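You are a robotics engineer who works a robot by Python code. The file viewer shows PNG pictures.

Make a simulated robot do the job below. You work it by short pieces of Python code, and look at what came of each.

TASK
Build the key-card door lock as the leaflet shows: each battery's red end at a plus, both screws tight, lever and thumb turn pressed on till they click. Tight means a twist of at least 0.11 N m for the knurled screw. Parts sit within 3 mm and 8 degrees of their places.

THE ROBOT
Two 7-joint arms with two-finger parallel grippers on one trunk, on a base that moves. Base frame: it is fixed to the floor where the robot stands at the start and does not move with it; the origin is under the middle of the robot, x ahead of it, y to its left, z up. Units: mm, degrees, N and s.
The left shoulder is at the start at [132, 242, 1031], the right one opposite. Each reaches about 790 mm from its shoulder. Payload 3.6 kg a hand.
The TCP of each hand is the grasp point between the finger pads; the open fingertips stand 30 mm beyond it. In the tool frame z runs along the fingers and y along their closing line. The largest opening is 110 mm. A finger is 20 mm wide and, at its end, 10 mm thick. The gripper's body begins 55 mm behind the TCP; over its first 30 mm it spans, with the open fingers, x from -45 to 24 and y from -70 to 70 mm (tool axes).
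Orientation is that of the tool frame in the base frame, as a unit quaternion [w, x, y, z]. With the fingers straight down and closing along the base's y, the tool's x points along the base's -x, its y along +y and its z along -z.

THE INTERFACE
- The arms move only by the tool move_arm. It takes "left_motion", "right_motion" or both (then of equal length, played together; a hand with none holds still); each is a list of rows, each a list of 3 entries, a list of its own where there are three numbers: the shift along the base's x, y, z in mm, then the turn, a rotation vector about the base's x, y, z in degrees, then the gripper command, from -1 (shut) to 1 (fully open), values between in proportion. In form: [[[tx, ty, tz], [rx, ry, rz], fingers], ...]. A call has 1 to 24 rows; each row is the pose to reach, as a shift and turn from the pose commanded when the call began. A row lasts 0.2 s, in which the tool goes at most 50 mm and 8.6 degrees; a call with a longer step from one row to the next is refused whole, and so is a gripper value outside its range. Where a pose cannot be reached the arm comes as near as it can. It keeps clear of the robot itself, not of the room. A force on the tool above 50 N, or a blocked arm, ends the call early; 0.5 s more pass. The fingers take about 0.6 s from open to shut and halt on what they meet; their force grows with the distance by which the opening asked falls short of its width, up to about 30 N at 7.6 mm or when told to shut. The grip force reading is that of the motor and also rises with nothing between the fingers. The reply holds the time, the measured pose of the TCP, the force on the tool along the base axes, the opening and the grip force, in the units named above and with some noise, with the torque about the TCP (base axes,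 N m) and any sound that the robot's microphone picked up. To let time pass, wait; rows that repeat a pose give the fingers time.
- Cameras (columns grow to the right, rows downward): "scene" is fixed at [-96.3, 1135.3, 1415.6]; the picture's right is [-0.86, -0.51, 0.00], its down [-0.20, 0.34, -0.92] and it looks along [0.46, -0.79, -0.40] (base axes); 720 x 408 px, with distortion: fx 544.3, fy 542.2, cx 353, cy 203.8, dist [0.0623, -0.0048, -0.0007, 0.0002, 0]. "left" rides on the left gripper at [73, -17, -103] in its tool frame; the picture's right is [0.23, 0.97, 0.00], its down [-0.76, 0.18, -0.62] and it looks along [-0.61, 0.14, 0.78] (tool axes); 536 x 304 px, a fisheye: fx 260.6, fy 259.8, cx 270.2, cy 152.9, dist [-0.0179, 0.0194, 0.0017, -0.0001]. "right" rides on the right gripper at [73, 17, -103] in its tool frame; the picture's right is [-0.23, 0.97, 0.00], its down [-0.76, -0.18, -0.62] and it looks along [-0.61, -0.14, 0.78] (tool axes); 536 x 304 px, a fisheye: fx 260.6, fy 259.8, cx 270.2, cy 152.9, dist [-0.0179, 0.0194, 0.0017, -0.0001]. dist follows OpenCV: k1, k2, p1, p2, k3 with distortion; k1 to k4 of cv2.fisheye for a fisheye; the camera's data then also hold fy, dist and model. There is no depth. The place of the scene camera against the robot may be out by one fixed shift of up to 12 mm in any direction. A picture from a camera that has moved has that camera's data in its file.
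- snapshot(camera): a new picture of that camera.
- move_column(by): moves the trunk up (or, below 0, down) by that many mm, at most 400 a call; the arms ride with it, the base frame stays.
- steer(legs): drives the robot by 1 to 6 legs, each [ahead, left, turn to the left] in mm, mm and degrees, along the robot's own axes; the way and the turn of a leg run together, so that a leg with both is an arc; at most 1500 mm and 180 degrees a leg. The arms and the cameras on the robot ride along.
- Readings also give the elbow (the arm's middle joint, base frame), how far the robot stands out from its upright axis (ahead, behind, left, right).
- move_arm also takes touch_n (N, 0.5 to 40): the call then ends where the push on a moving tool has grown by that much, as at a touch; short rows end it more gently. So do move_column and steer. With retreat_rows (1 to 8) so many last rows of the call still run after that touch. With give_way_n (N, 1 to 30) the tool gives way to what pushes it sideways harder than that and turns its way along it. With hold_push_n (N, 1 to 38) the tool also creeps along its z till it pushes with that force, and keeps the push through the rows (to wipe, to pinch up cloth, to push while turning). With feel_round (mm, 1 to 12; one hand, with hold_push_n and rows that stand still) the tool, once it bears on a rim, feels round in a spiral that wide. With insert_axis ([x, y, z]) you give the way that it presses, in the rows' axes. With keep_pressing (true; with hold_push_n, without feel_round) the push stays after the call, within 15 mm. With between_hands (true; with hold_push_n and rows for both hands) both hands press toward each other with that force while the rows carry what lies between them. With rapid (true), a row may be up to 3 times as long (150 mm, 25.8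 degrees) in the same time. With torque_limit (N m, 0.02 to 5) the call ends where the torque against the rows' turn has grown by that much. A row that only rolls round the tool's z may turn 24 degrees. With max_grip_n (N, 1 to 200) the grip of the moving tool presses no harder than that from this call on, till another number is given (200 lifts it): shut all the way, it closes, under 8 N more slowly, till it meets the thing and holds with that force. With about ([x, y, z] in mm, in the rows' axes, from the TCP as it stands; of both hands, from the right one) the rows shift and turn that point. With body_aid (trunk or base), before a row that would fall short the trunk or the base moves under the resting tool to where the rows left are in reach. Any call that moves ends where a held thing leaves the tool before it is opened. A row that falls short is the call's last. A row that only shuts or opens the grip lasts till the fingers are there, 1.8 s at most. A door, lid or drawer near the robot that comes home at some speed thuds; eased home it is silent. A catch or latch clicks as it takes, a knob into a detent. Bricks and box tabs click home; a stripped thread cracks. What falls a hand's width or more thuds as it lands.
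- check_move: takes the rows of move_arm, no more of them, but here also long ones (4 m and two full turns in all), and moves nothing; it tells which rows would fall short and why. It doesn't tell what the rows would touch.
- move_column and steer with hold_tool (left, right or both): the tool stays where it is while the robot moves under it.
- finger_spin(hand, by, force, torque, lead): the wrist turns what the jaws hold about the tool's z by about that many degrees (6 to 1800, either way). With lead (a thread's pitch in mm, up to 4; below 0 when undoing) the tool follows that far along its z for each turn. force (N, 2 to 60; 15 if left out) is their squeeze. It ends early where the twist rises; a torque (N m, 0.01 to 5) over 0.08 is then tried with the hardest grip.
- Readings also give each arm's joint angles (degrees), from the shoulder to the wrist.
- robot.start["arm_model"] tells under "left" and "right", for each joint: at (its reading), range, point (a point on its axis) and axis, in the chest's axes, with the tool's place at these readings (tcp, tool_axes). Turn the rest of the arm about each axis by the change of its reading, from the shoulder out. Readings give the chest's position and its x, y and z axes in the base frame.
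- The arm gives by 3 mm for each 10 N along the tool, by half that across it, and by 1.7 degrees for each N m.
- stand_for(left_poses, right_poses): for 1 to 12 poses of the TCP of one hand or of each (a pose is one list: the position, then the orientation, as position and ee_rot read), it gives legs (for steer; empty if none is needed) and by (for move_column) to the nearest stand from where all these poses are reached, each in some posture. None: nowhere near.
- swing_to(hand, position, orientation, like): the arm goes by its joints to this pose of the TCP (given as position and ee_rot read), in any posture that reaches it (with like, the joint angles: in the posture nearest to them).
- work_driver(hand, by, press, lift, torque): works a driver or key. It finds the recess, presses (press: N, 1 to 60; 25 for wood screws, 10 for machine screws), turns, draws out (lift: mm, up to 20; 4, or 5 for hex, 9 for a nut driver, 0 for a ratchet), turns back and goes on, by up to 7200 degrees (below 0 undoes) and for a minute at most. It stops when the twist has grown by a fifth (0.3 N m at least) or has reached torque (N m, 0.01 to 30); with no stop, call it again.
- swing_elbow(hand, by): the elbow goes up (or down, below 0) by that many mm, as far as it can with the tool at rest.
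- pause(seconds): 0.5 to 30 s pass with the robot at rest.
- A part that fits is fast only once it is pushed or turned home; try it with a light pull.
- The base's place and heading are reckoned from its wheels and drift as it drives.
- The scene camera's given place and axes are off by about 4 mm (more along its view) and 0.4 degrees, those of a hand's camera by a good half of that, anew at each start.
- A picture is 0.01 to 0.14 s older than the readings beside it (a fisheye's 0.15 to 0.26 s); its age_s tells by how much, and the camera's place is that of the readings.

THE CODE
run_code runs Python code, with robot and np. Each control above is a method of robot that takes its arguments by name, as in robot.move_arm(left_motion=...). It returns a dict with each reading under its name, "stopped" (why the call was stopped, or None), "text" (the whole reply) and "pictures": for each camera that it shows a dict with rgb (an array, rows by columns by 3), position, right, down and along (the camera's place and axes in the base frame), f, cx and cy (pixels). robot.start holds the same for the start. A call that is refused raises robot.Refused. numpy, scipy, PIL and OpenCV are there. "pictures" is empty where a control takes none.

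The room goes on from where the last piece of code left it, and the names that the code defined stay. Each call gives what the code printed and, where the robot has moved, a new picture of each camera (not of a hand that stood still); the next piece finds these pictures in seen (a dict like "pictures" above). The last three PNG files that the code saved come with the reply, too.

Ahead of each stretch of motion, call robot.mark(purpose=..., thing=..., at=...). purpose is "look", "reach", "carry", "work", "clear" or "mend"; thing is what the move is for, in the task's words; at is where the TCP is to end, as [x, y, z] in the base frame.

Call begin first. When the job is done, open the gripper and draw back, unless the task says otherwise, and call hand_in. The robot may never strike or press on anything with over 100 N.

Request:
begin()

```text
The code runs in /workdir/runs/start0.
clock: 0.0
left_position: [415.3, 232.2, 1133.2]
left_ee_rot: [0.0, 0.0, 1.0, -0.001]
left_contact_force: [-0.4, 0.3, 0.1]
left_moment: [0.01, 0.01, 0.02]
left_grip_width: 110.1
left_grasp_force: 0.1
left_joint angles: [161.5, 48.7, -99.4, 106.0, -101.3, 140.7, -172.5]
left_elbow: [269.0, 455.6, 1211.8]
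right_position: [390.6, -128.6, 1090.9]
right_ee_rot: [-0.001, 0.0, 1.0, 0.001]
right_contact_force: [-0.2, 0.3, -0.5]
right_moment: [0.0, 0.04, 0.03]
right_grip_width: 109.9
right_grasp_force: 0.0
right_joint angles: [146.8, 36.0, -83.5, 113.6, -94.6, 128.1, -141.7]
right_elbow: [342.3, -401.6, 1199.3]
trunk travel left (down, up): [-150.0, 613.0]
robot x, y, heading: [-0.3, 2.5, -0.2]
stands out: [468.0, 270.0, 526.0, 465.0]
chest position: [113.4, -0.8, 1038.2]
chest axes: [[0.9496, 0.0, -0.3133], [0.0, 1.0, 0.0], [0.3133, 0.0, 0.9496]]
at 0 s; pictures: scene, right, left
```

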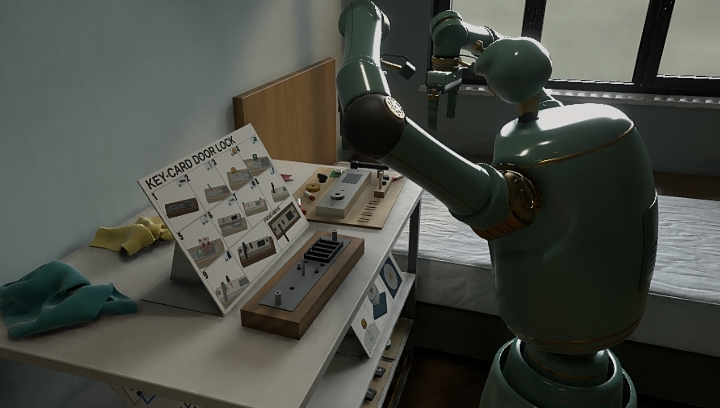

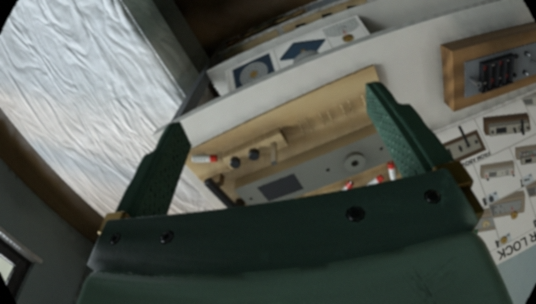

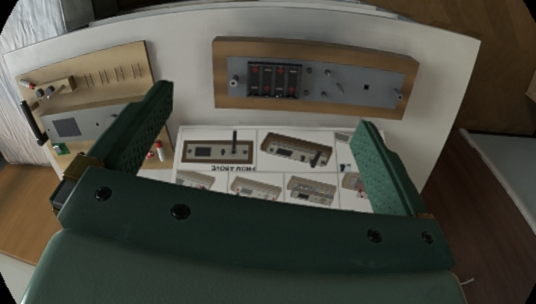

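```python
import cv2, json
from PIL import Image
print(robot.start.keys())
P=robot.start['pictures']
for k,v in P.items():
    print(k,{a:(b if a!='rgb' else b.shape) for a,b in v.items()})
print(robot.start['arm_model'])
def up(rgb,box=None,s=3,name='a.png',rot=0):
    im=rgb if box is None else rgb[box[1]:box[3],box[0]:box[2]]
    im=cv2.resize(np.ascontiguousarray(im),None,fx=s,fy=s,interpolation=cv2.INTER_CUBIC)
    if rot: im=np.rot90(im,rot)
    Image.fromarray(np.clip(im,0,255).astype(np.uint8)).save(name)
up(P['scene']['rgb'],(130,110,330,320),5,'a.png')
up(P['scene']['rgb'],(230,140,430,345),5,'b.png')
up(P['left']['rgb'],None,3,'c.png',2)
```

```text
dict_keys(['stopped', 'text', 'clock', 'left_position', 'left_ee_rot', 'left_contact_force', 'left_moment', 'left_grip_width', 'left_grasp_force', 'left_joint angles', 'left_elbow', 'right_position', 'right_ee_rot', 'right_contact_force', 'right_moment', 'right_grip_width', 'right_grasp_force', 'right_joint angles', 'right_elbow', 'trunk travel left (down, up)', 'robot x, y, heading', 'stands out', 'chest position', 'chest axes', 'pictures', 'arm_model'])
scene {'position': array([ -96.3, 1135.3, 1415.6]), 'right': array([-0.8623, -0.5064,  0.    ]), 'down': array([-0.2012,  0.3425, -0.9177]), 'along': array([ 0.4647, -0.7914, -0.3972]), 'f': 544.3, 'cx': 353.0, 'cy': 203.8, 'fy': 542.2, 'dist': array([ 0.0623, -0.0048, -0.0007,  0.0002,  0.    ]), 'model': 'radial', 'age_s': 0.103, 'rgb': (408, 720, 3)}
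right {'position': array([ 319.1, -109.4, 1193.5]), 'right': array([ 2.269e-01,  9.739e-01, -7.000e-04]), 'down': array([ 0.7627, -0.1772,  0.622 ]), 'along': array([ 0.6057, -0.1416, -0.783 ]), 'f': 260.6, 'cx': 270.2, 'cy': 152.9, 'fy': 259.8, 'dist': array([-0.0179,  0.0194,  0.0017, -0.0001]), 'model': 'fisheye', 'age_s': 0.2, 'rgb': (304, 536, 3)}
left {'position': array([ 342. ,  215.9, 1236.6]), 'right': array([-2.296e-01,  9.733e-01, -2.000e-04]), 'down': array([0.7618, 0.1799, 0.6223]), 'along': array([ 0.6057,  0.1427, -0.7828]), 'f': 260.6, 'cx': 270.2, 'cy': 152.9, 'fy': 259.8, 'dist': array([-0.0179,  0.0194,  0.0017, -0.0001]), 'model': 'fisheye', 'age_s': 0.198, 'rgb': (304, 536, 3)}
{'left': {'at': [161.52, 48.72, -99.45, 106.05, -101.32, 140.71, -172.46], 'range': [[-66.0, 170.0], [-23.0, 147.0], [-147.0, 147.0], [2.0, 144.0], [-164.0, 164.0], [-164.0, 164.0], [-172.0, 172.0]], 'point': [[19.3, 173.6, 0.1], [19.3, 241.7, 0.1], [38.8, 312.0, 58.7], [95.8, 457.1, 214.4], [134.0, 396.1, 278.9], [196.2, 233.0, 367.6], [213.4, 232.9, 315.4]], 'axis': [[0.0, -1.0, 0.0], [-0.9486, 0.0, 0.3164], [-0.2087, -0.7514, -0.6259], [0.8967, 0.1083, -0.4291], [-0.3173, 0.8332, -0.4528], [-0.0492, 0.8587, 0.51], [-0.3134, 0.0005, 0.9496]], 'slides': [False, False, False, False, False, False, False], 'tcp': [255.7, 232.9, 187.2], 'tool_axes': [[-0.9496, -0.0006, -0.3134], [-0.0004, 1.0, -0.0006], [0.3134, -0.0005, -0.9496]]}, 'right': {'at': [146.76, 36.0, -83.5, 113.58, -94.64, 128.14, -141.74], 'range': [[-66.0, 170.0], [-23.0, 147.0], [-147.0, 147.0], [2.0, 144.0], [-164.0, 164.0], [-164.0, 164.0], [-172.0, 172.0]], 'point': [[19.3, -173.7, 0.1], [19.3, -241.8, 0.1], [60.8, -296.8, 63.5], [164.1, -401.7, 227.4], [181.2, -318.5, 273.4], [186.9, -128.1, 319.2], [204.1, -128.1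, 267.0]], 'axis': [[0.0, -1.0, 0.0], [0.8367, 0.0, -0.5477], [0.4431, -0.5878, 0.6769], [-0.8677, -0.0916, 0.4885], [0.0291, 0.9718, 0.2339], [-0.353, 0.6799, -0.6427], [0.3128, 0.0001, -0.9498]], 'slides': [False, False, False, False, False, False, False], 'tcp': [246.4, -128.1, 138.8], 'tool_axes': [[-0.9498, -0.0001, -0.3128], [-0.0002, 1.0, 0.0], [0.3128, 0.0001, -0.9498]]}}
at 0 s; pictures: a.png, b.png, c.png
```

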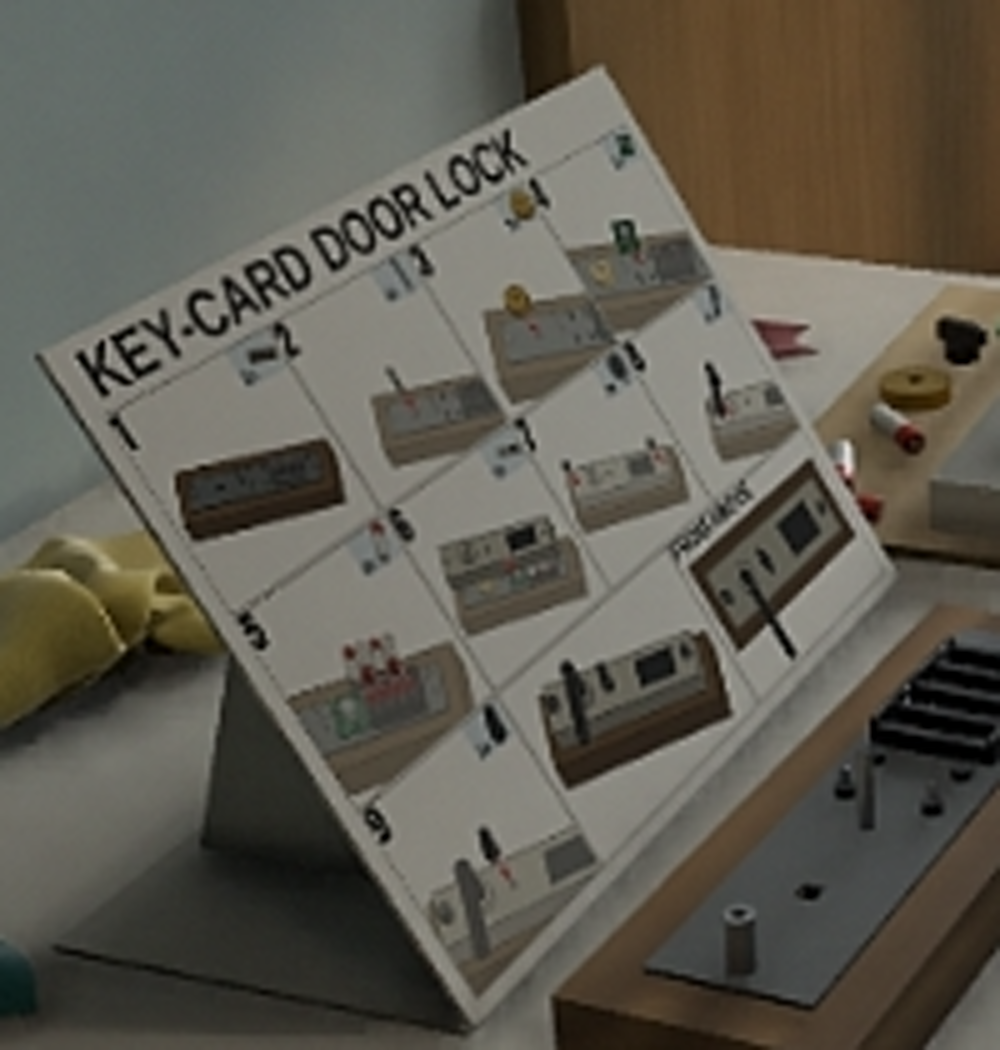

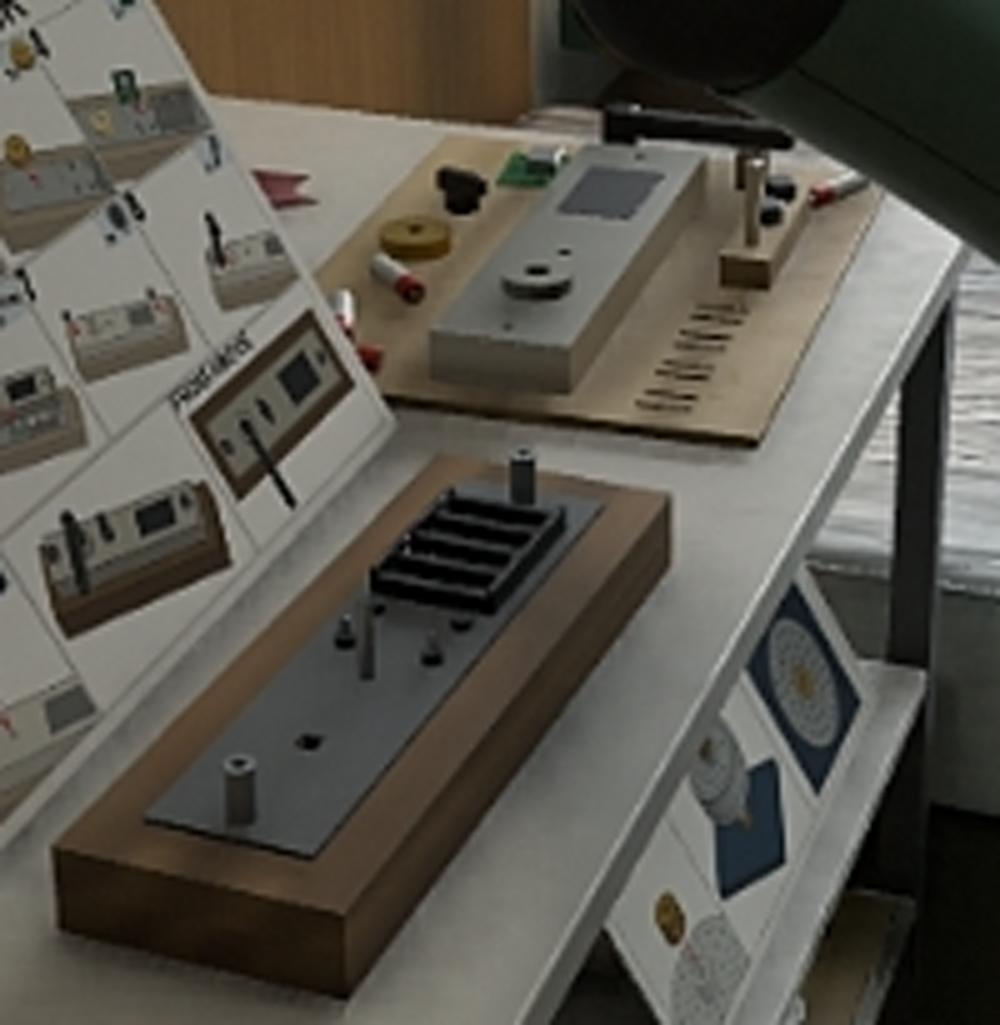

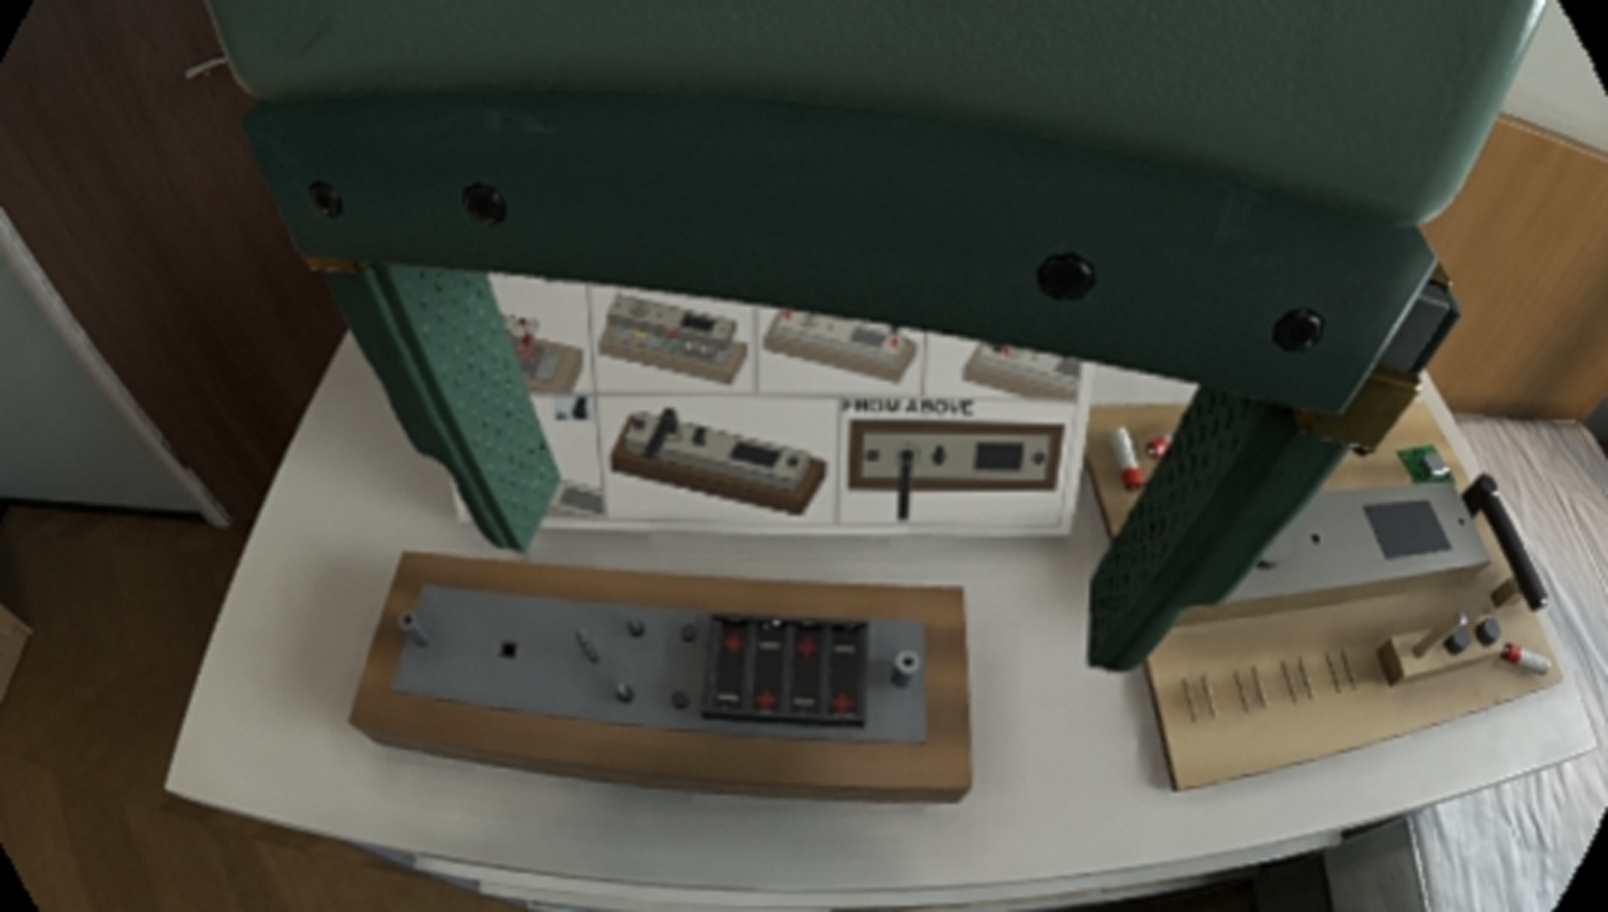

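```python
from scipy.spatial.transform import Rotation as Rot
def snap(cam,n=1):
    acc=None
    for i in range(n):
        r=robot.snapshot(camera=cam)
        p=r['pictures'][cam]
        acc=p['rgb'].astype(np.float32) if acc is None else acc+p['rgb']
    p=dict(p); p['rgb']=acc/n
    return p
def KD(p):
    return np.array([[p['f'],0,p['cx']],[0,p['fy'],p['cy']],[0,0,1.]]), np.array(p['dist'],float)
def Rc(p): return np.array([p['right'],p['down'],p['along']]).T
def ray(p,uv):
    K,D=KD(p); a=np.array(uv,float).reshape(-1,1,2)
    n=(cv2.fisheye.undistortPoints(a,K,D) if p['model']=='fisheye' else cv2.undistortPoints(a,K,D)).reshape(-1,2)
    d=np.c_[n,np.ones(len(n))]@Rc(p).T
    d/=np.linalg.norm(d,axis=1)[:,None]
    return d if np.ndim(uv)>1 else d[0]
def proj(p,X):
    K,D=KD(p); X=np.array(X,float); Y=(X.reshape(-1,3)-p['position'])@Rc(p)
    if p['model']=='fisheye':
        r=np.hypot(Y[:,0],Y[:,1])+1e-12; th=np.arctan2(r,Y[:,2])
        td=th*(1+D[0]*th**2+D[1]*th**4+D[2]*th**6+D[3]*th**8)
        uv=np.c_[K[0,0]*td*Y[:,0]/r+K[0,2],K[1,1]*td*Y[:,1]/r+K[1,2]]
    else:
        x=Y[:,0]/Y[:,2];y=Y[:,1]/Y[:,2];r2=x*x+y*y;c=1+D[0]*r2+D[1]*r2**2+D[4]*r2**3
        uv=np.c_[K[0,0]*(x*c+2*D[2]*x*y+D[3]*(r2+2*x*x))+K[0,2],K[1,1]*(y*c+D[2]*(r2+2*y*y)+2*D[3]*x*y)+K[1,2]]
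    return uv.reshape(X.shape[:-1]+(2,))
def onz(p,uv,z):
    d=ray(p,uv); t=(z-p['position'][2])/d[...,2]
    return p['position']+d*np.array(t)[...,None]
def tri(obs):
    A=np.zeros((3,3));b=np.zeros(3)
    for p,uv in obs:
        d=ray(p,uv);M=np.eye(3)-np.outer(d,d);A+=M;b+=M@p['position']
    X=np.linalg.solve(A,b)
    res=[np.linalg.norm(np.cross(X-p['position'],ray(p,uv))) for p,uv in obs]
    return X.round(1),np.round(res,1)
def plane_view(p,O,U,V,w,h,s):
    a,b=np.meshgrid(np.arange(int(w*s))/s,np.arange(int(h*s))/s)
    X=np.array(O)+a[...,None]*np.array(U)+b[...,None]*np.array(V)
    uv=proj(p,X).astype(np.float32)
    return cv2.remap(p['rgb'].astype(np.float32),uv[...,0],uv[...,1],cv2.INTER_CUBIC)
def save(im,name,g=1.0):
    Image.fromarray(np.clip(255*(np.clip(im,0,255)/255)**g,0,255).astype(np.uint8)).save(name)
def zoom(p,box,s,name,g=0.8,step=10,pts=None):
    x0,y0,x1,y1=box
    M=np.array([[s,0,-x0*s],[0,s,-y0*s]],float)
    im=cv2.warpAffine(p['rgb'].astype(np.float32),M,(int((x1-x0)*s),int((y1-y0)*s)),flags=cv2.INTER_CUBIC)
    im=np.clip(255*(np.clip(im,0,255)/255)**g,0,255).astype(np.uint8)
    for x in range(int(np.ceil(x0/step))*step,x1,step):
        cv2.line(im,(int((x-x0)*s),0),(int((x-x0)*s),8),(255,255,0),1);cv2.putText(im,str(x),(int((x-x0)*s)-12,20),0,0.38,(255,255,0),1)
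    for y in range(int(np.ceil(y0/step))*step,y1,step):
        cv2.line(im,(0,int((y-y0)*s)),(8,int((y-y0)*s)),(255,255,0),1);cv2.putText(im,str(y),(10,int((y-y0)*s)+4),0,0.38,(255,255,0),1)
    if pts is not None:
        for q in np.array(pts).reshape(-1,2):
            cv2.circle(im,(int(round((q[0]-x0)*s)),int(round((q[1]-y0)*s))),1,(255,0,255),-1)
    Image.fromarray(im).save(name)
S0=snap('scene',12);L0=snap('left',8);R0=snap('right',8)
zoom(S0,(290,150,420,235),10,'a.png')
zoom(R0,(170,60,420,220),6,'b.png')
zoom(L0,(0,20,250,190),6,'c.png')
print(robot.snapshot(camera='scene')['text'])
```

```text
taken
at 0 s; pictures: a.png, b.png, c.png
```

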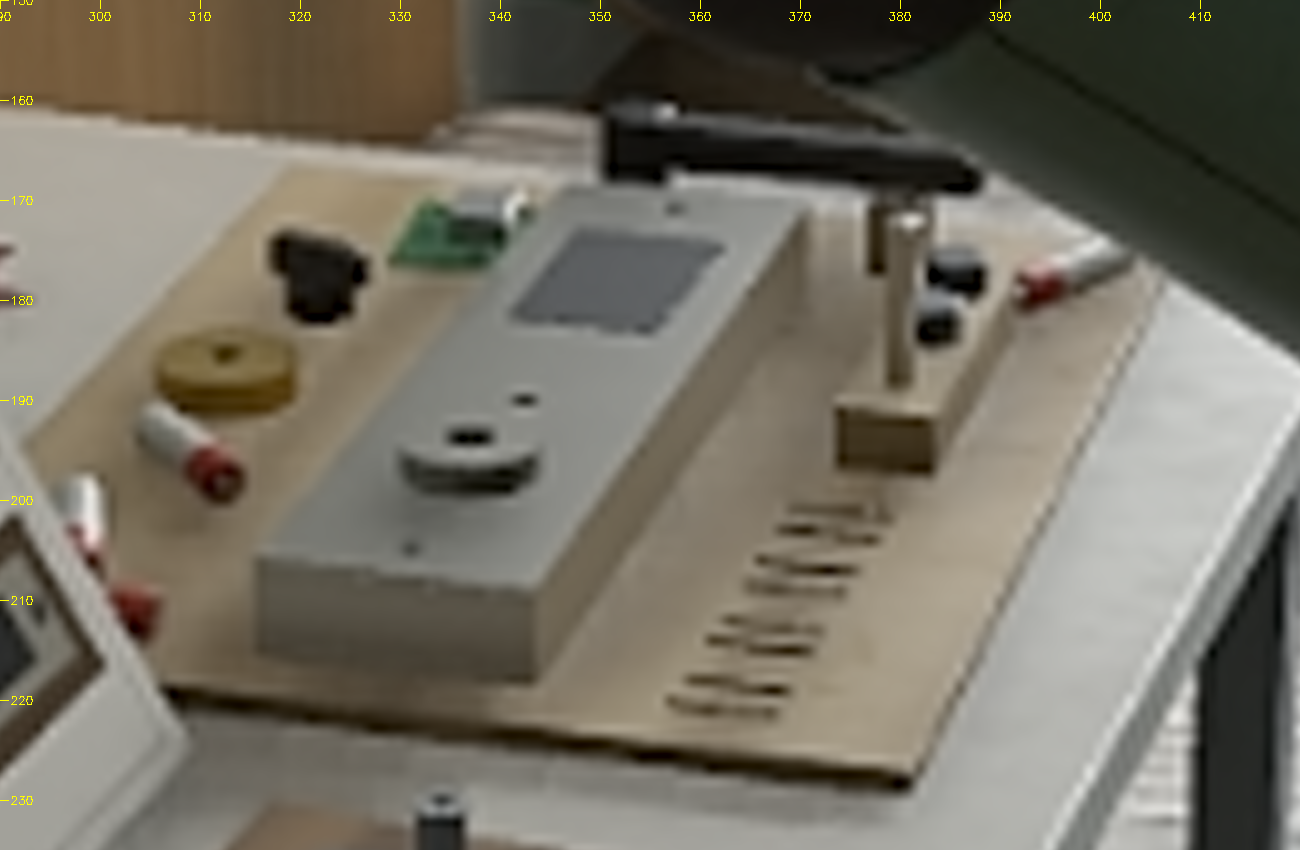

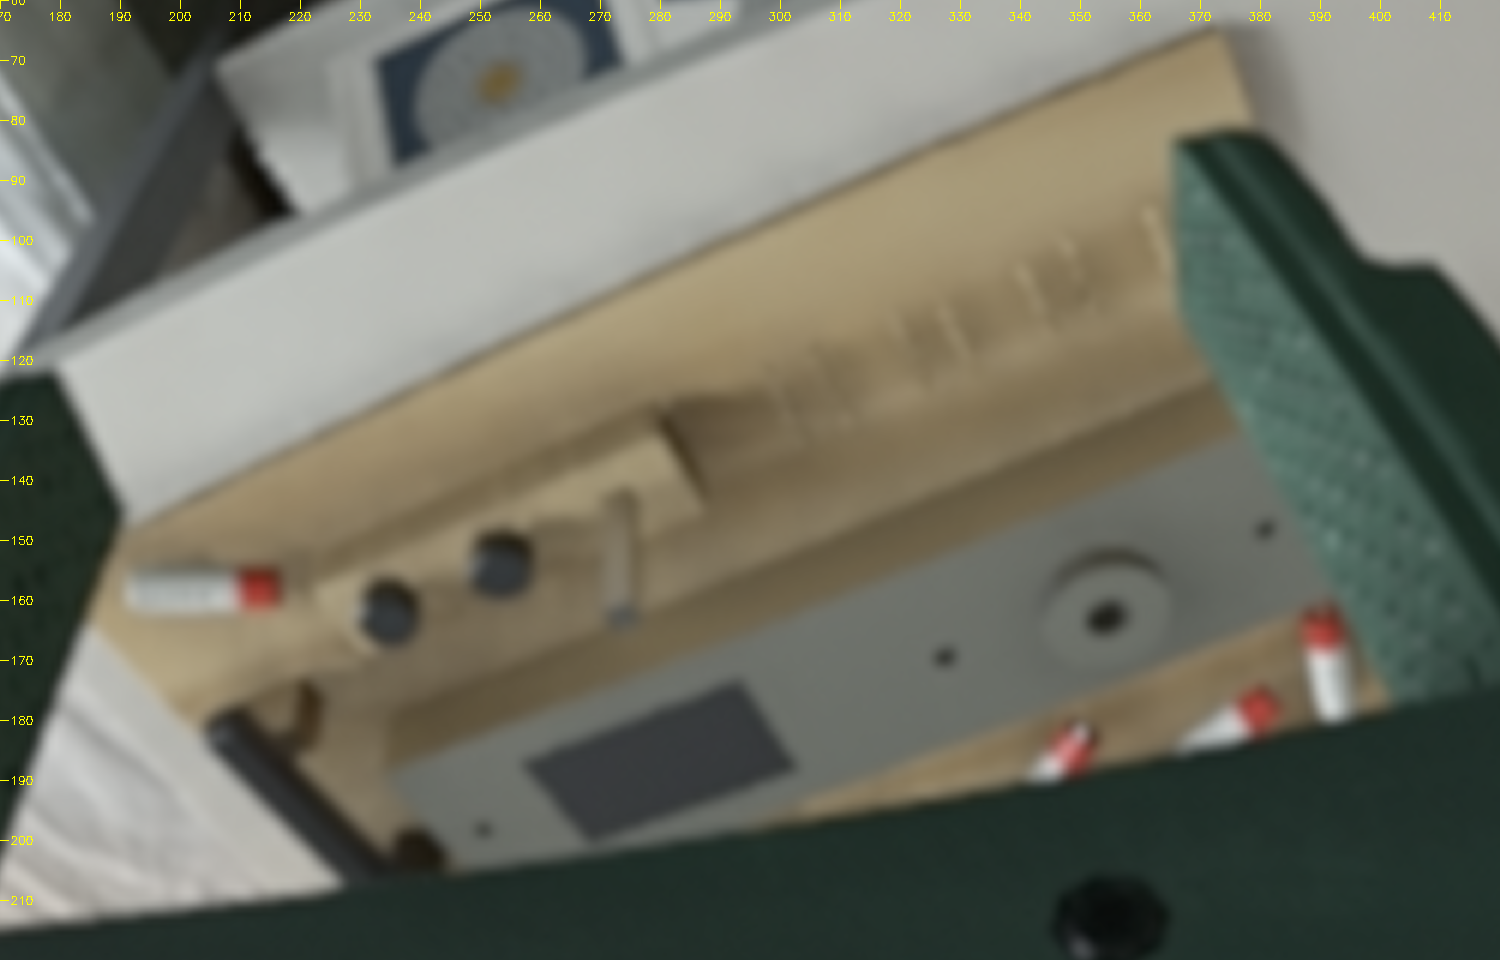

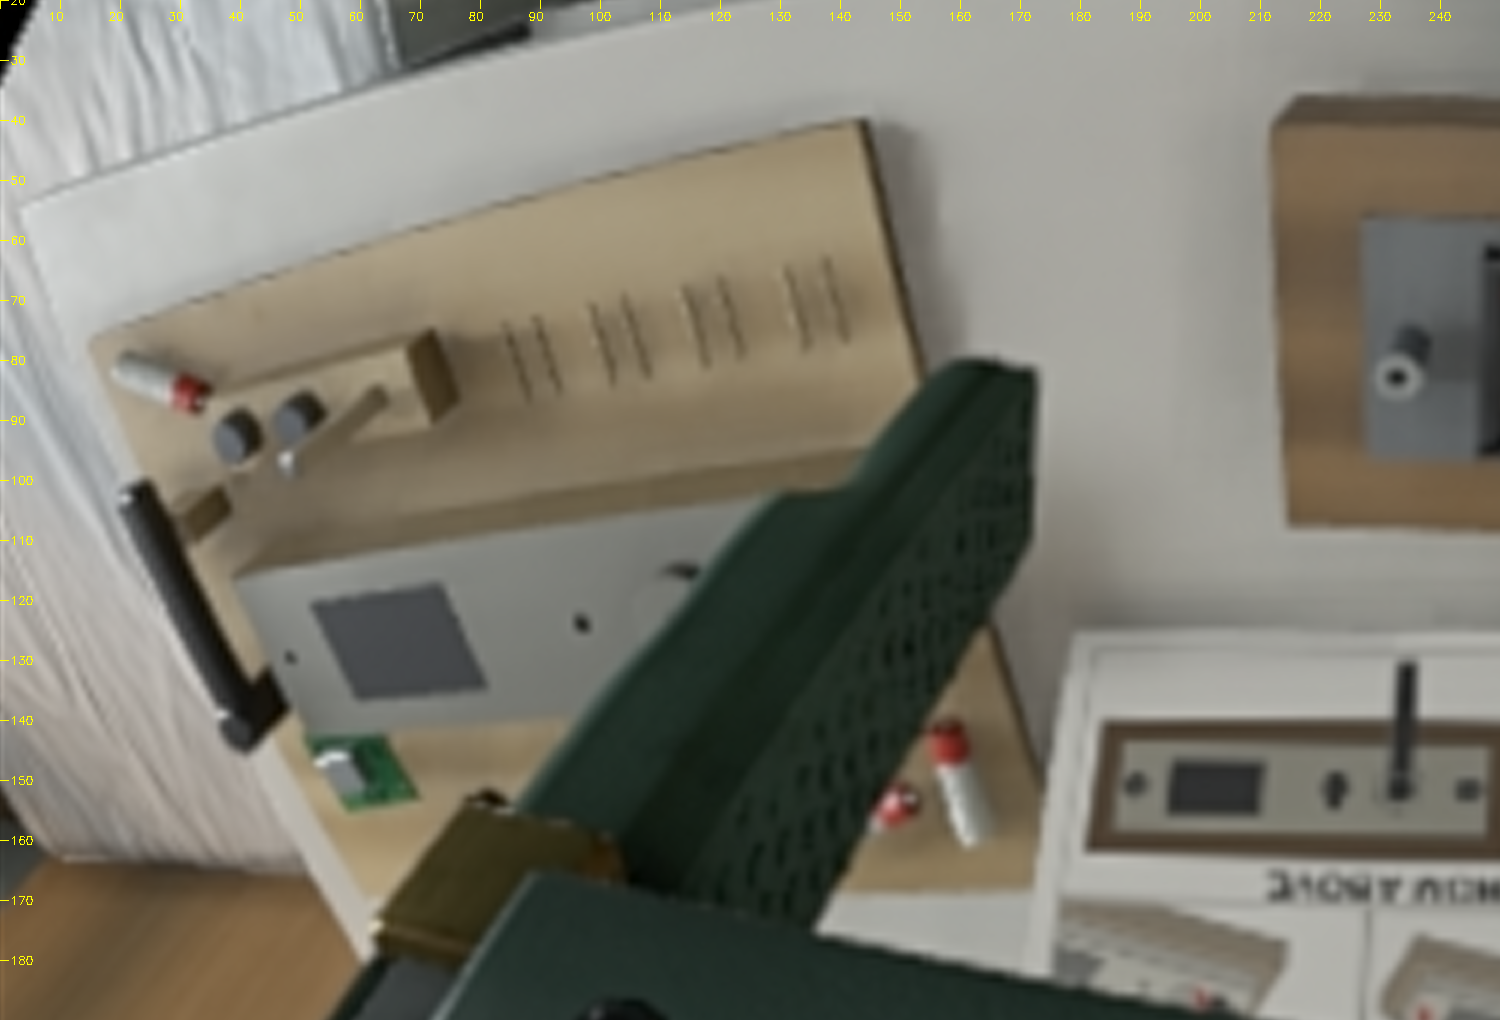

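```python
zoom(S0,(230,220,380,345),9,'a.png')
zoom(L0,(200,25,430,130),7,'b.png')
zoom(R0,(420,10,536,170),7,'c.png')
```

```text
at 0 s; pictures: a.png, b.png, c.png
```

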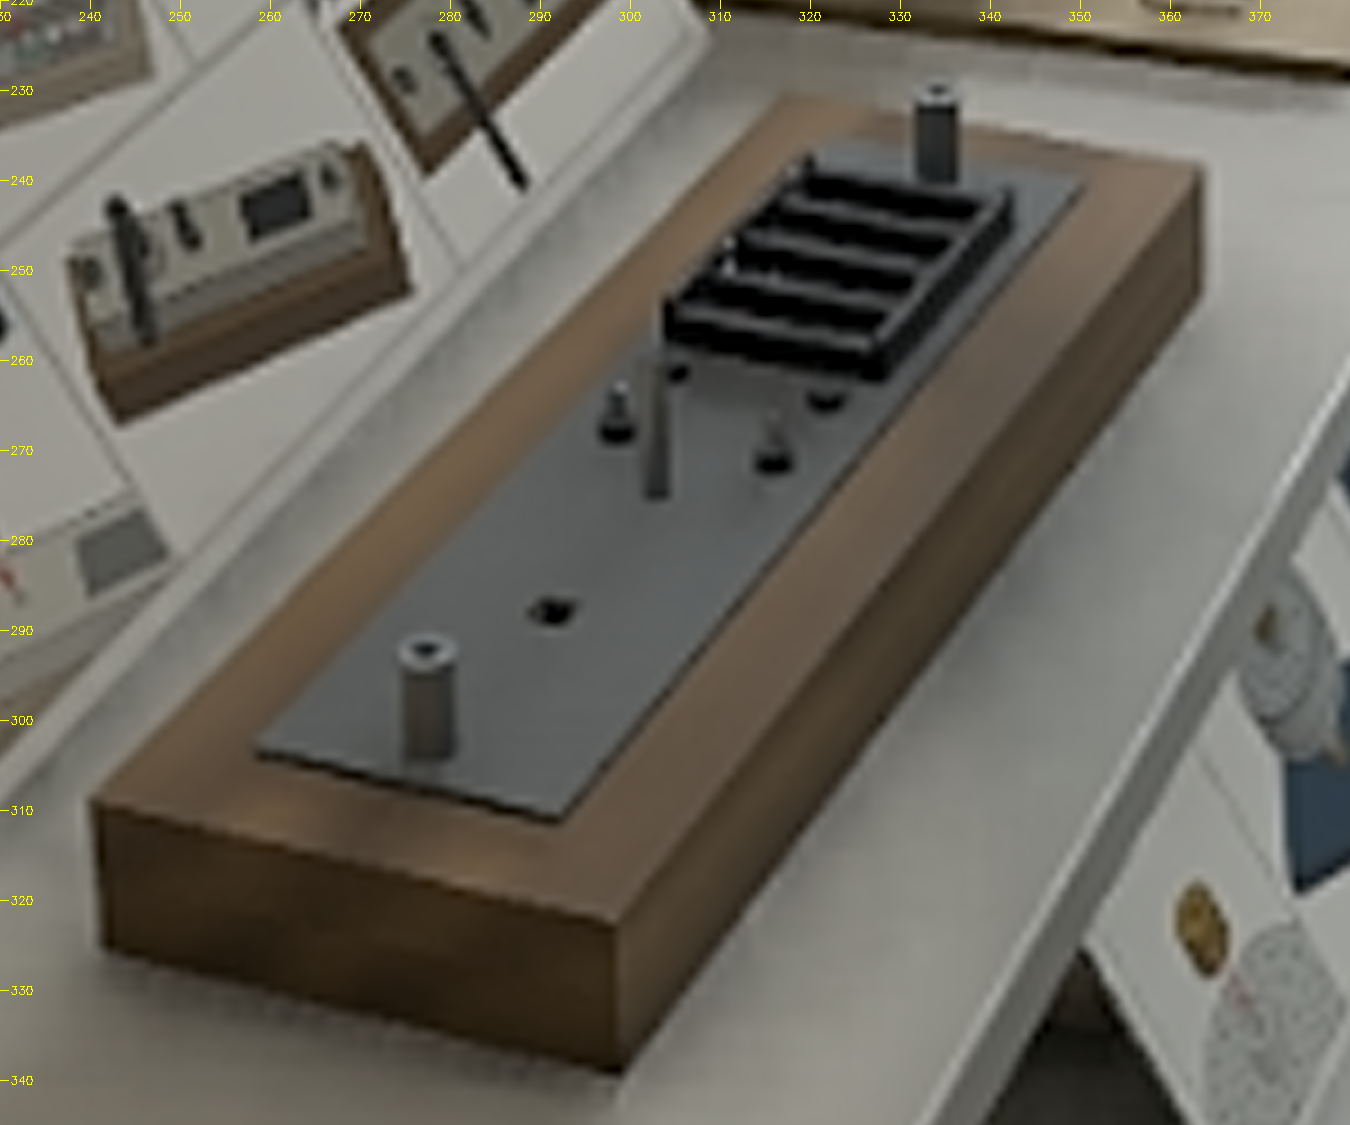

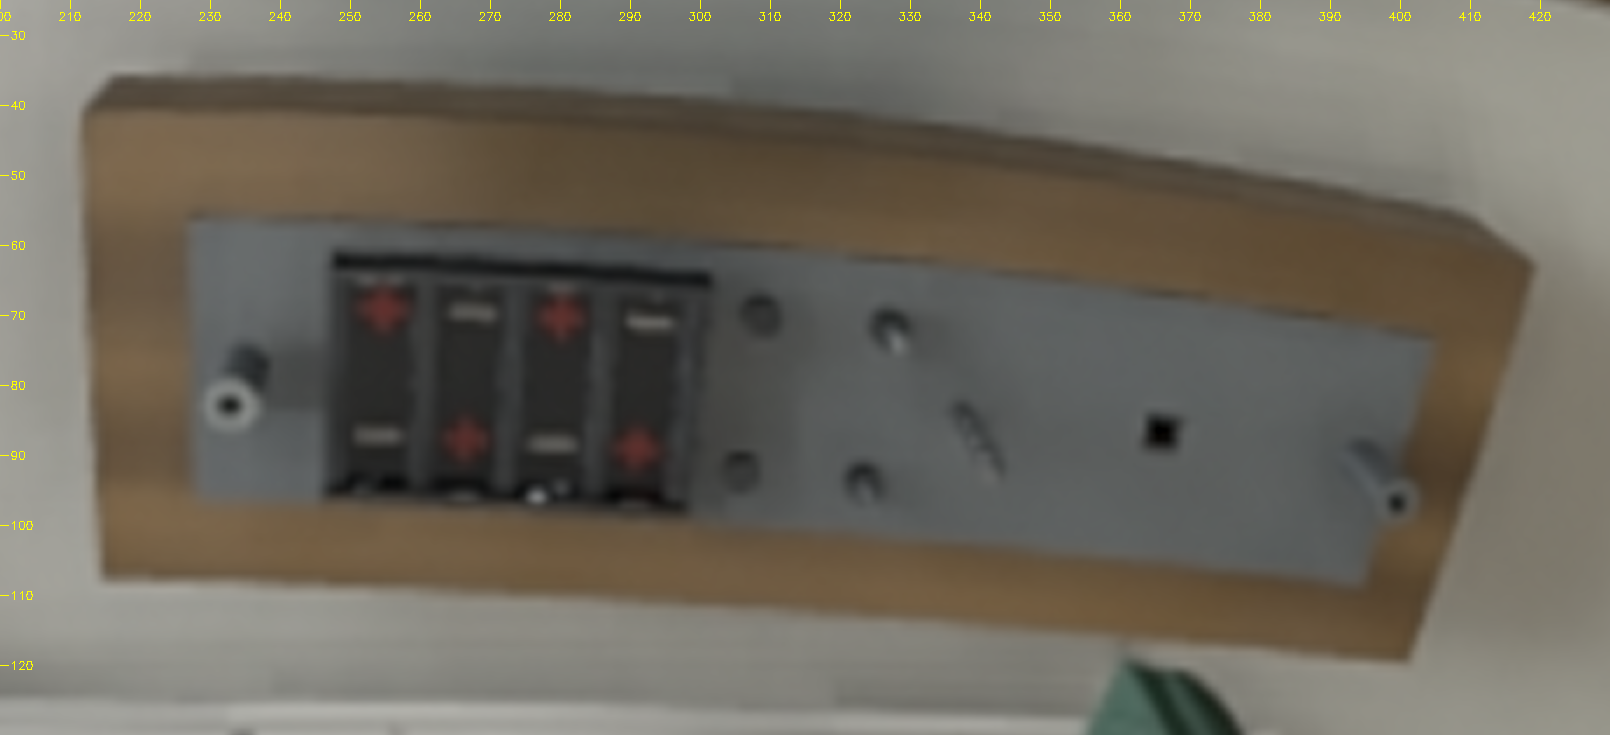

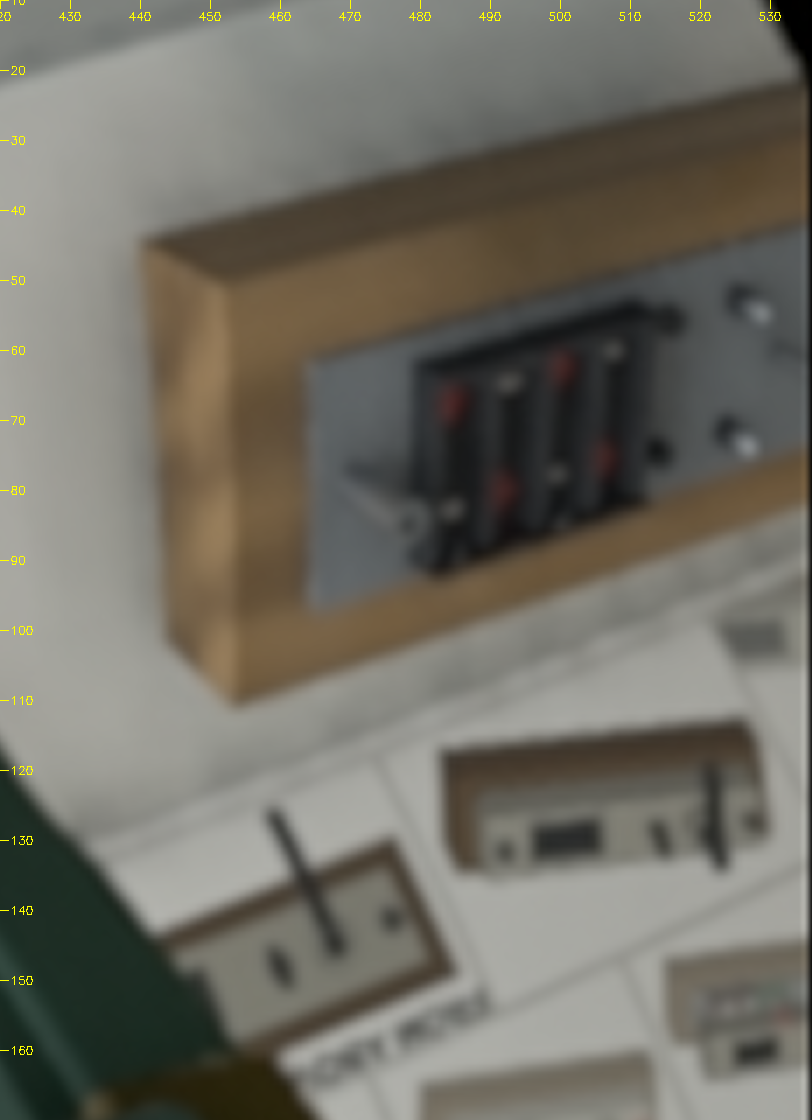

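```python
pts={
'board_near_right_top':dict(S=(363.5,238.5),L=(212,41),R=(452.5,51)),
'board_far_right_top':dict(S=(317,230.5),L=(214.7,107.5),R=(453.5,110.7)),
'board_near_left_top':dict(S=(298.5,322.5),L=(419.3,63)),
'board_far_left_top':dict(S=(240,308.7),L=(401.3,119.5)),
'board_near_right_bot':dict(S=(363.7,252.5),L=(216,35.8),R=(440,44)),
'board_near_left_bot':dict(S=(299,339.3),L=(409.5,55.7)),
'postR':dict(S=(334.1,230.1),L=(232.9,82.8),R=(478.3,84.5)),
'postL':dict(S=(277.3,292.2),L=(399.5,96.6)),
'sq':dict(S=(291.5,288),L=(366,86.7)),
'tray_near_left':dict(S=(381,227.5),L=(143.5,40),R=(373.5,65)),
'cover_thumbhole':dict(S=(342.4,190),L=(97,123.9),R=(327.5,169.5)),
'cover_holeR':dict(S=(357.5,170.8),L=(48.4,129.6),R=(250.7,198.3)),
'cover_holeL':dict(S=(331,204.8),R=(381,148.2)),
'cover_big':dict(S=(337,193.6),R=(354.3,163)),
'spindle_top':dict(S=(380.7,171.7),L=(48,96.8),R=(273.6,162.5)),
'screw1':dict(S=(383.8,180.3),L=(49,89.3),R=(253.5,155)),
'screw2':dict(S=(385.6,175.3),L=(38.7,93.2),R=(234.7,163)),
'leaf_br':dict(S=(308.8,224.3),L=(179,125.3)),
}
C={'S':S0,'L':L0,'R':R0}
for k,v in pts.items():
    print(k,tri([(C[c],uv) for c,uv in v.items()]), tri([(C[c],v[c]) for c in 'LR']) if 'L' in v and 'R' in v else '')
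zoom(S0,(130,115,320,325),6,'a.png')
zoom(L0,(160,115,400,225),6,'b.png')
```

```text
board_near_right_top (array([452.9, 152.7, 843. ]), array([2.2, 2.3, 2.3])) (array([451.9, 151.3, 848.5]), array([0.2, 0.2]))
board_far_right_top (array([569.4, 172.3, 842.6]), array([1.9, 1.9, 1.5])) (array([567.9, 171.3, 846.6]), array([0.4, 0.4]))
board_near_left_top (array([393. , 493.9, 840.3]), array([1.1, 1.1])) 
board_far_left_top (array([509. , 514.1, 841.4]), array([0.7, 0.7])) 
board_near_right_bot (array([452.8, 151.9, 805.7]), array([2.2, 2.4, 2.3])) (array([451.8, 150.5, 811.7]), array([0.1, 0.1]))
board_near_left_bot (array([393.3, 493. , 803.1]), array([0.2, 0.2])) 
postR (array([504.9, 197.5, 870.2]), array([1.8, 1.5, 1.6])) (array([504. , 196.4, 873.7]), array([0., 0.]))
postL (array([457.8, 467.7, 867.5]), array([0.7, 0.7])) 
sq (array([467.5, 412.7, 843.5]), array([0.7, 0.7])) 
tray_near_left (array([476. ,  21.7, 810.4]), array([2. , 1.6, 1.8])) (array([475.4,  21.8, 814.6]), array([0.2, 0.2]))
cover_thumbhole (array([652.6, -79.4, 842.5]), array([1.8, 1.7, 0.7])) (array([651.8, -78.9, 844.7]), array([0.8, 0.8]))
cover_holeR (array([ 695.7, -238.7,  843. ]), array([2.4, 2.4, 0.8])) (array([ 694.5, -237.3,  845.9]), array([1.1, 1.1]))
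cover_holeL (array([624.5,  24.7, 841.4]), array([1.4, 1.4])) 
cover_big (array([639.3, -29.5, 851.1]), array([1.2, 1.2])) 
spindle_top (array([ 576.7, -165.1,  884.8]), array([2. , 1.5, 1.1])) (array([ 575.6, -164. ,  887.7]), array([0.2, 0.2]))
screw1 (array([ 585.4, -202. ,  844.3]), array([1.9, 0.6, 1.6])) (array([ 585.1, -201. ,  846.4]), array([0.4, 0.4]))
screw2 (array([ 597.9, -239.6,  844.5]), array([0.6, 1.1, 0.6])) (array([ 597.9, -239.4,  844.9]), array([0.8, 0.8]))
leaf_br (array([645.9,  97.7, 808. ]), array([0.4, 0.4]))
at 0 s; pictures: a.png, b.png
```

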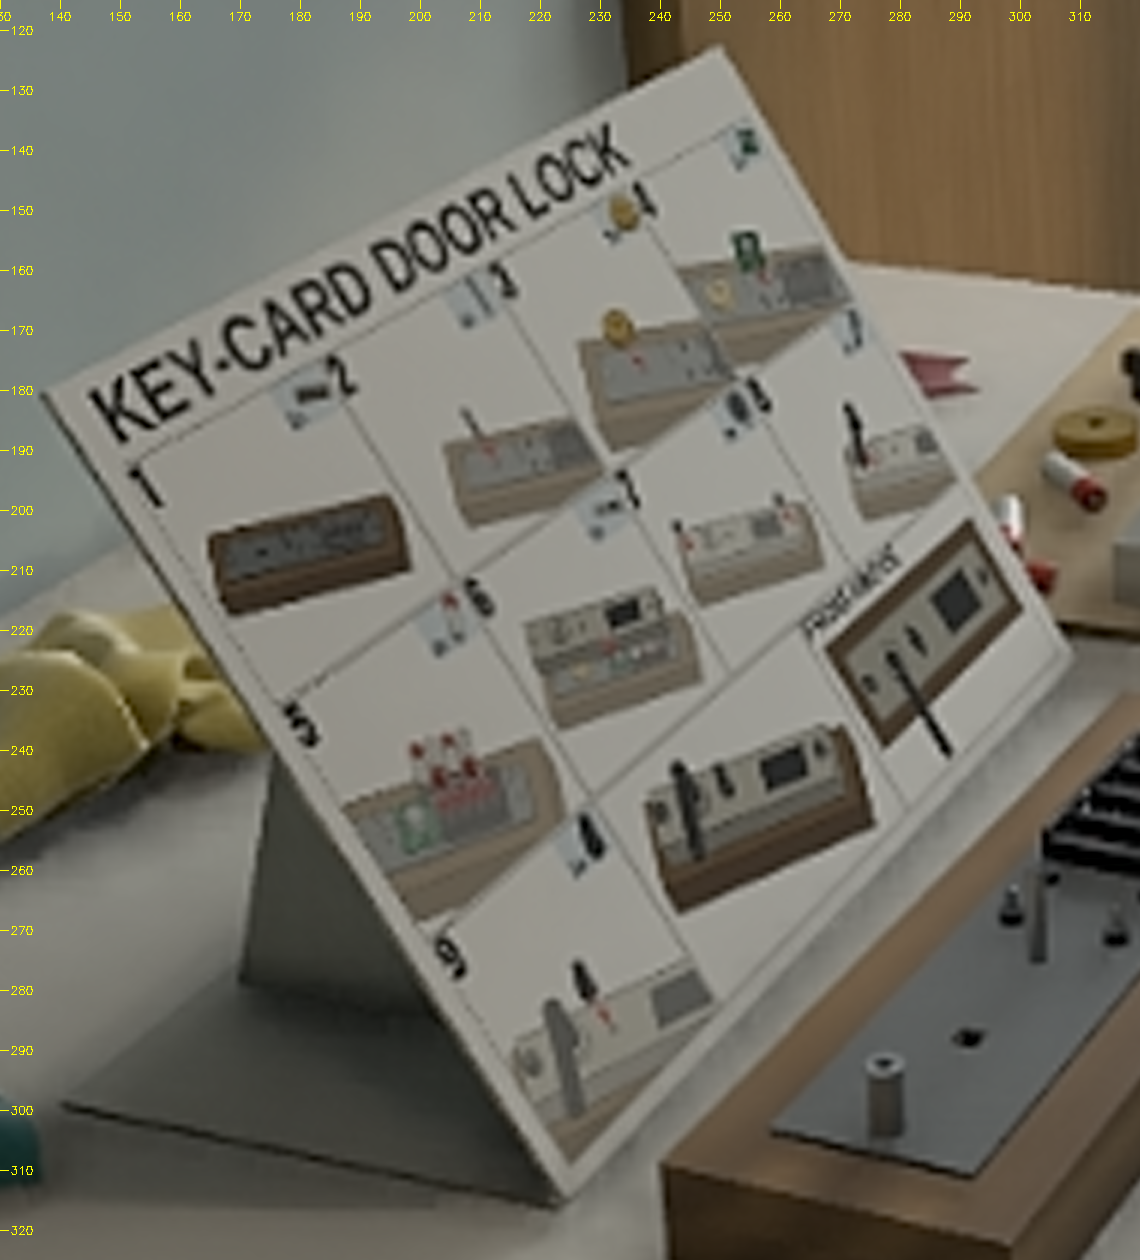

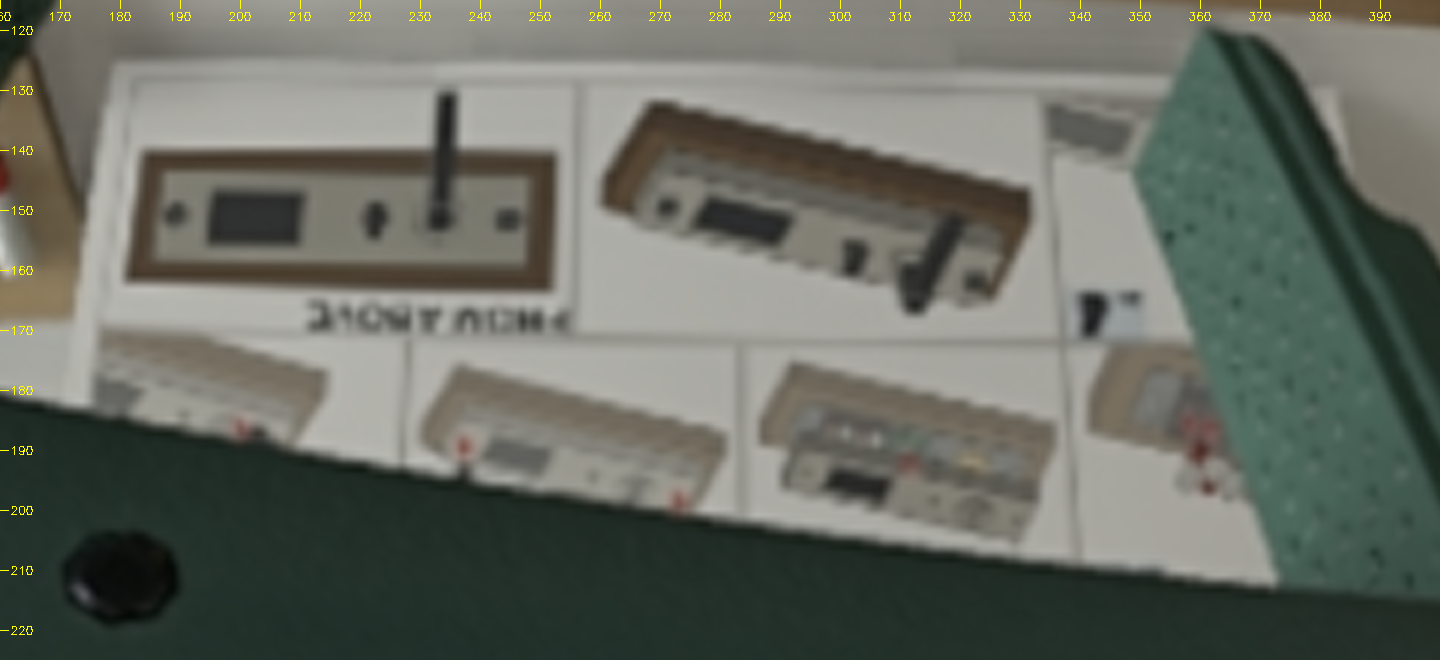

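```python
src=np.float32([[137.3,180.3],[250.2,122.5],[308.8,224.3],[224.3,314.7]])
W,H=1600,1130
Hm=cv2.getPerspectiveTransform(src,np.float32([[0,0],[W,0],[W,H],[0,H]]))
im=cv2.warpPerspective(S0['rgb'],Hm,(W,H),flags=cv2.INTER_LANCZOS4)
save(im*1.6,'a.png',0.9)
def top(p,z,x0,x1,y0,y1,s,name,g=0.8,step=20,pts=None,gain=1.0):
    # picture: up=+x, left=+y
    im=plane_view(p,[x1,y1,z],[0,-1,0],[-1,0,0],y1-y0,x1-x0,s)*gain
    im=np.clip(255*(np.clip(im,0,255)/255)**g,0,255).astype(np.uint8)
    for y in range(int(np.ceil(y0/step))*step,int(y1),step):
        c=int((y1-y)*s);cv2.line(im,(c,0),(c,8),(255,255,0),1);cv2.putText(im,str(y),(c-14,20),0,0.38,(255,255,0),1)
    for x in range(int(np.ceil(x0/step))*step,int(x1),step):
        r=int((x1-x)*s);cv2.line(im,(0,r),(8,r),(255,255,0),1);cv2.putText(im,str(x),(10,r+4),0,0.38,(255,255,0),1)
    if pts is not None:
        for q in pts: cv2.circle(im,(int(round((y1-q[1])*s)),int(round((x1-q[0])*s))),1,(255,0,255),-1)
    if name: Image.fromarray(im).save(name)
    return im
top(S0,815,440,900,-350,150,2.5,'b.png')
top(L0,815,350,900,-350,550,1.8,'c.png',step=50)
print(onz(S0,(224.3,314.7),806),onz(S0,(308.8,224.3),806))
```

```text
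[557.78917414 506.16547738 806.        ] [647.67611542  94.55068385 806.        ]
at 0 s; pictures: a.png, b.png, c.png
```

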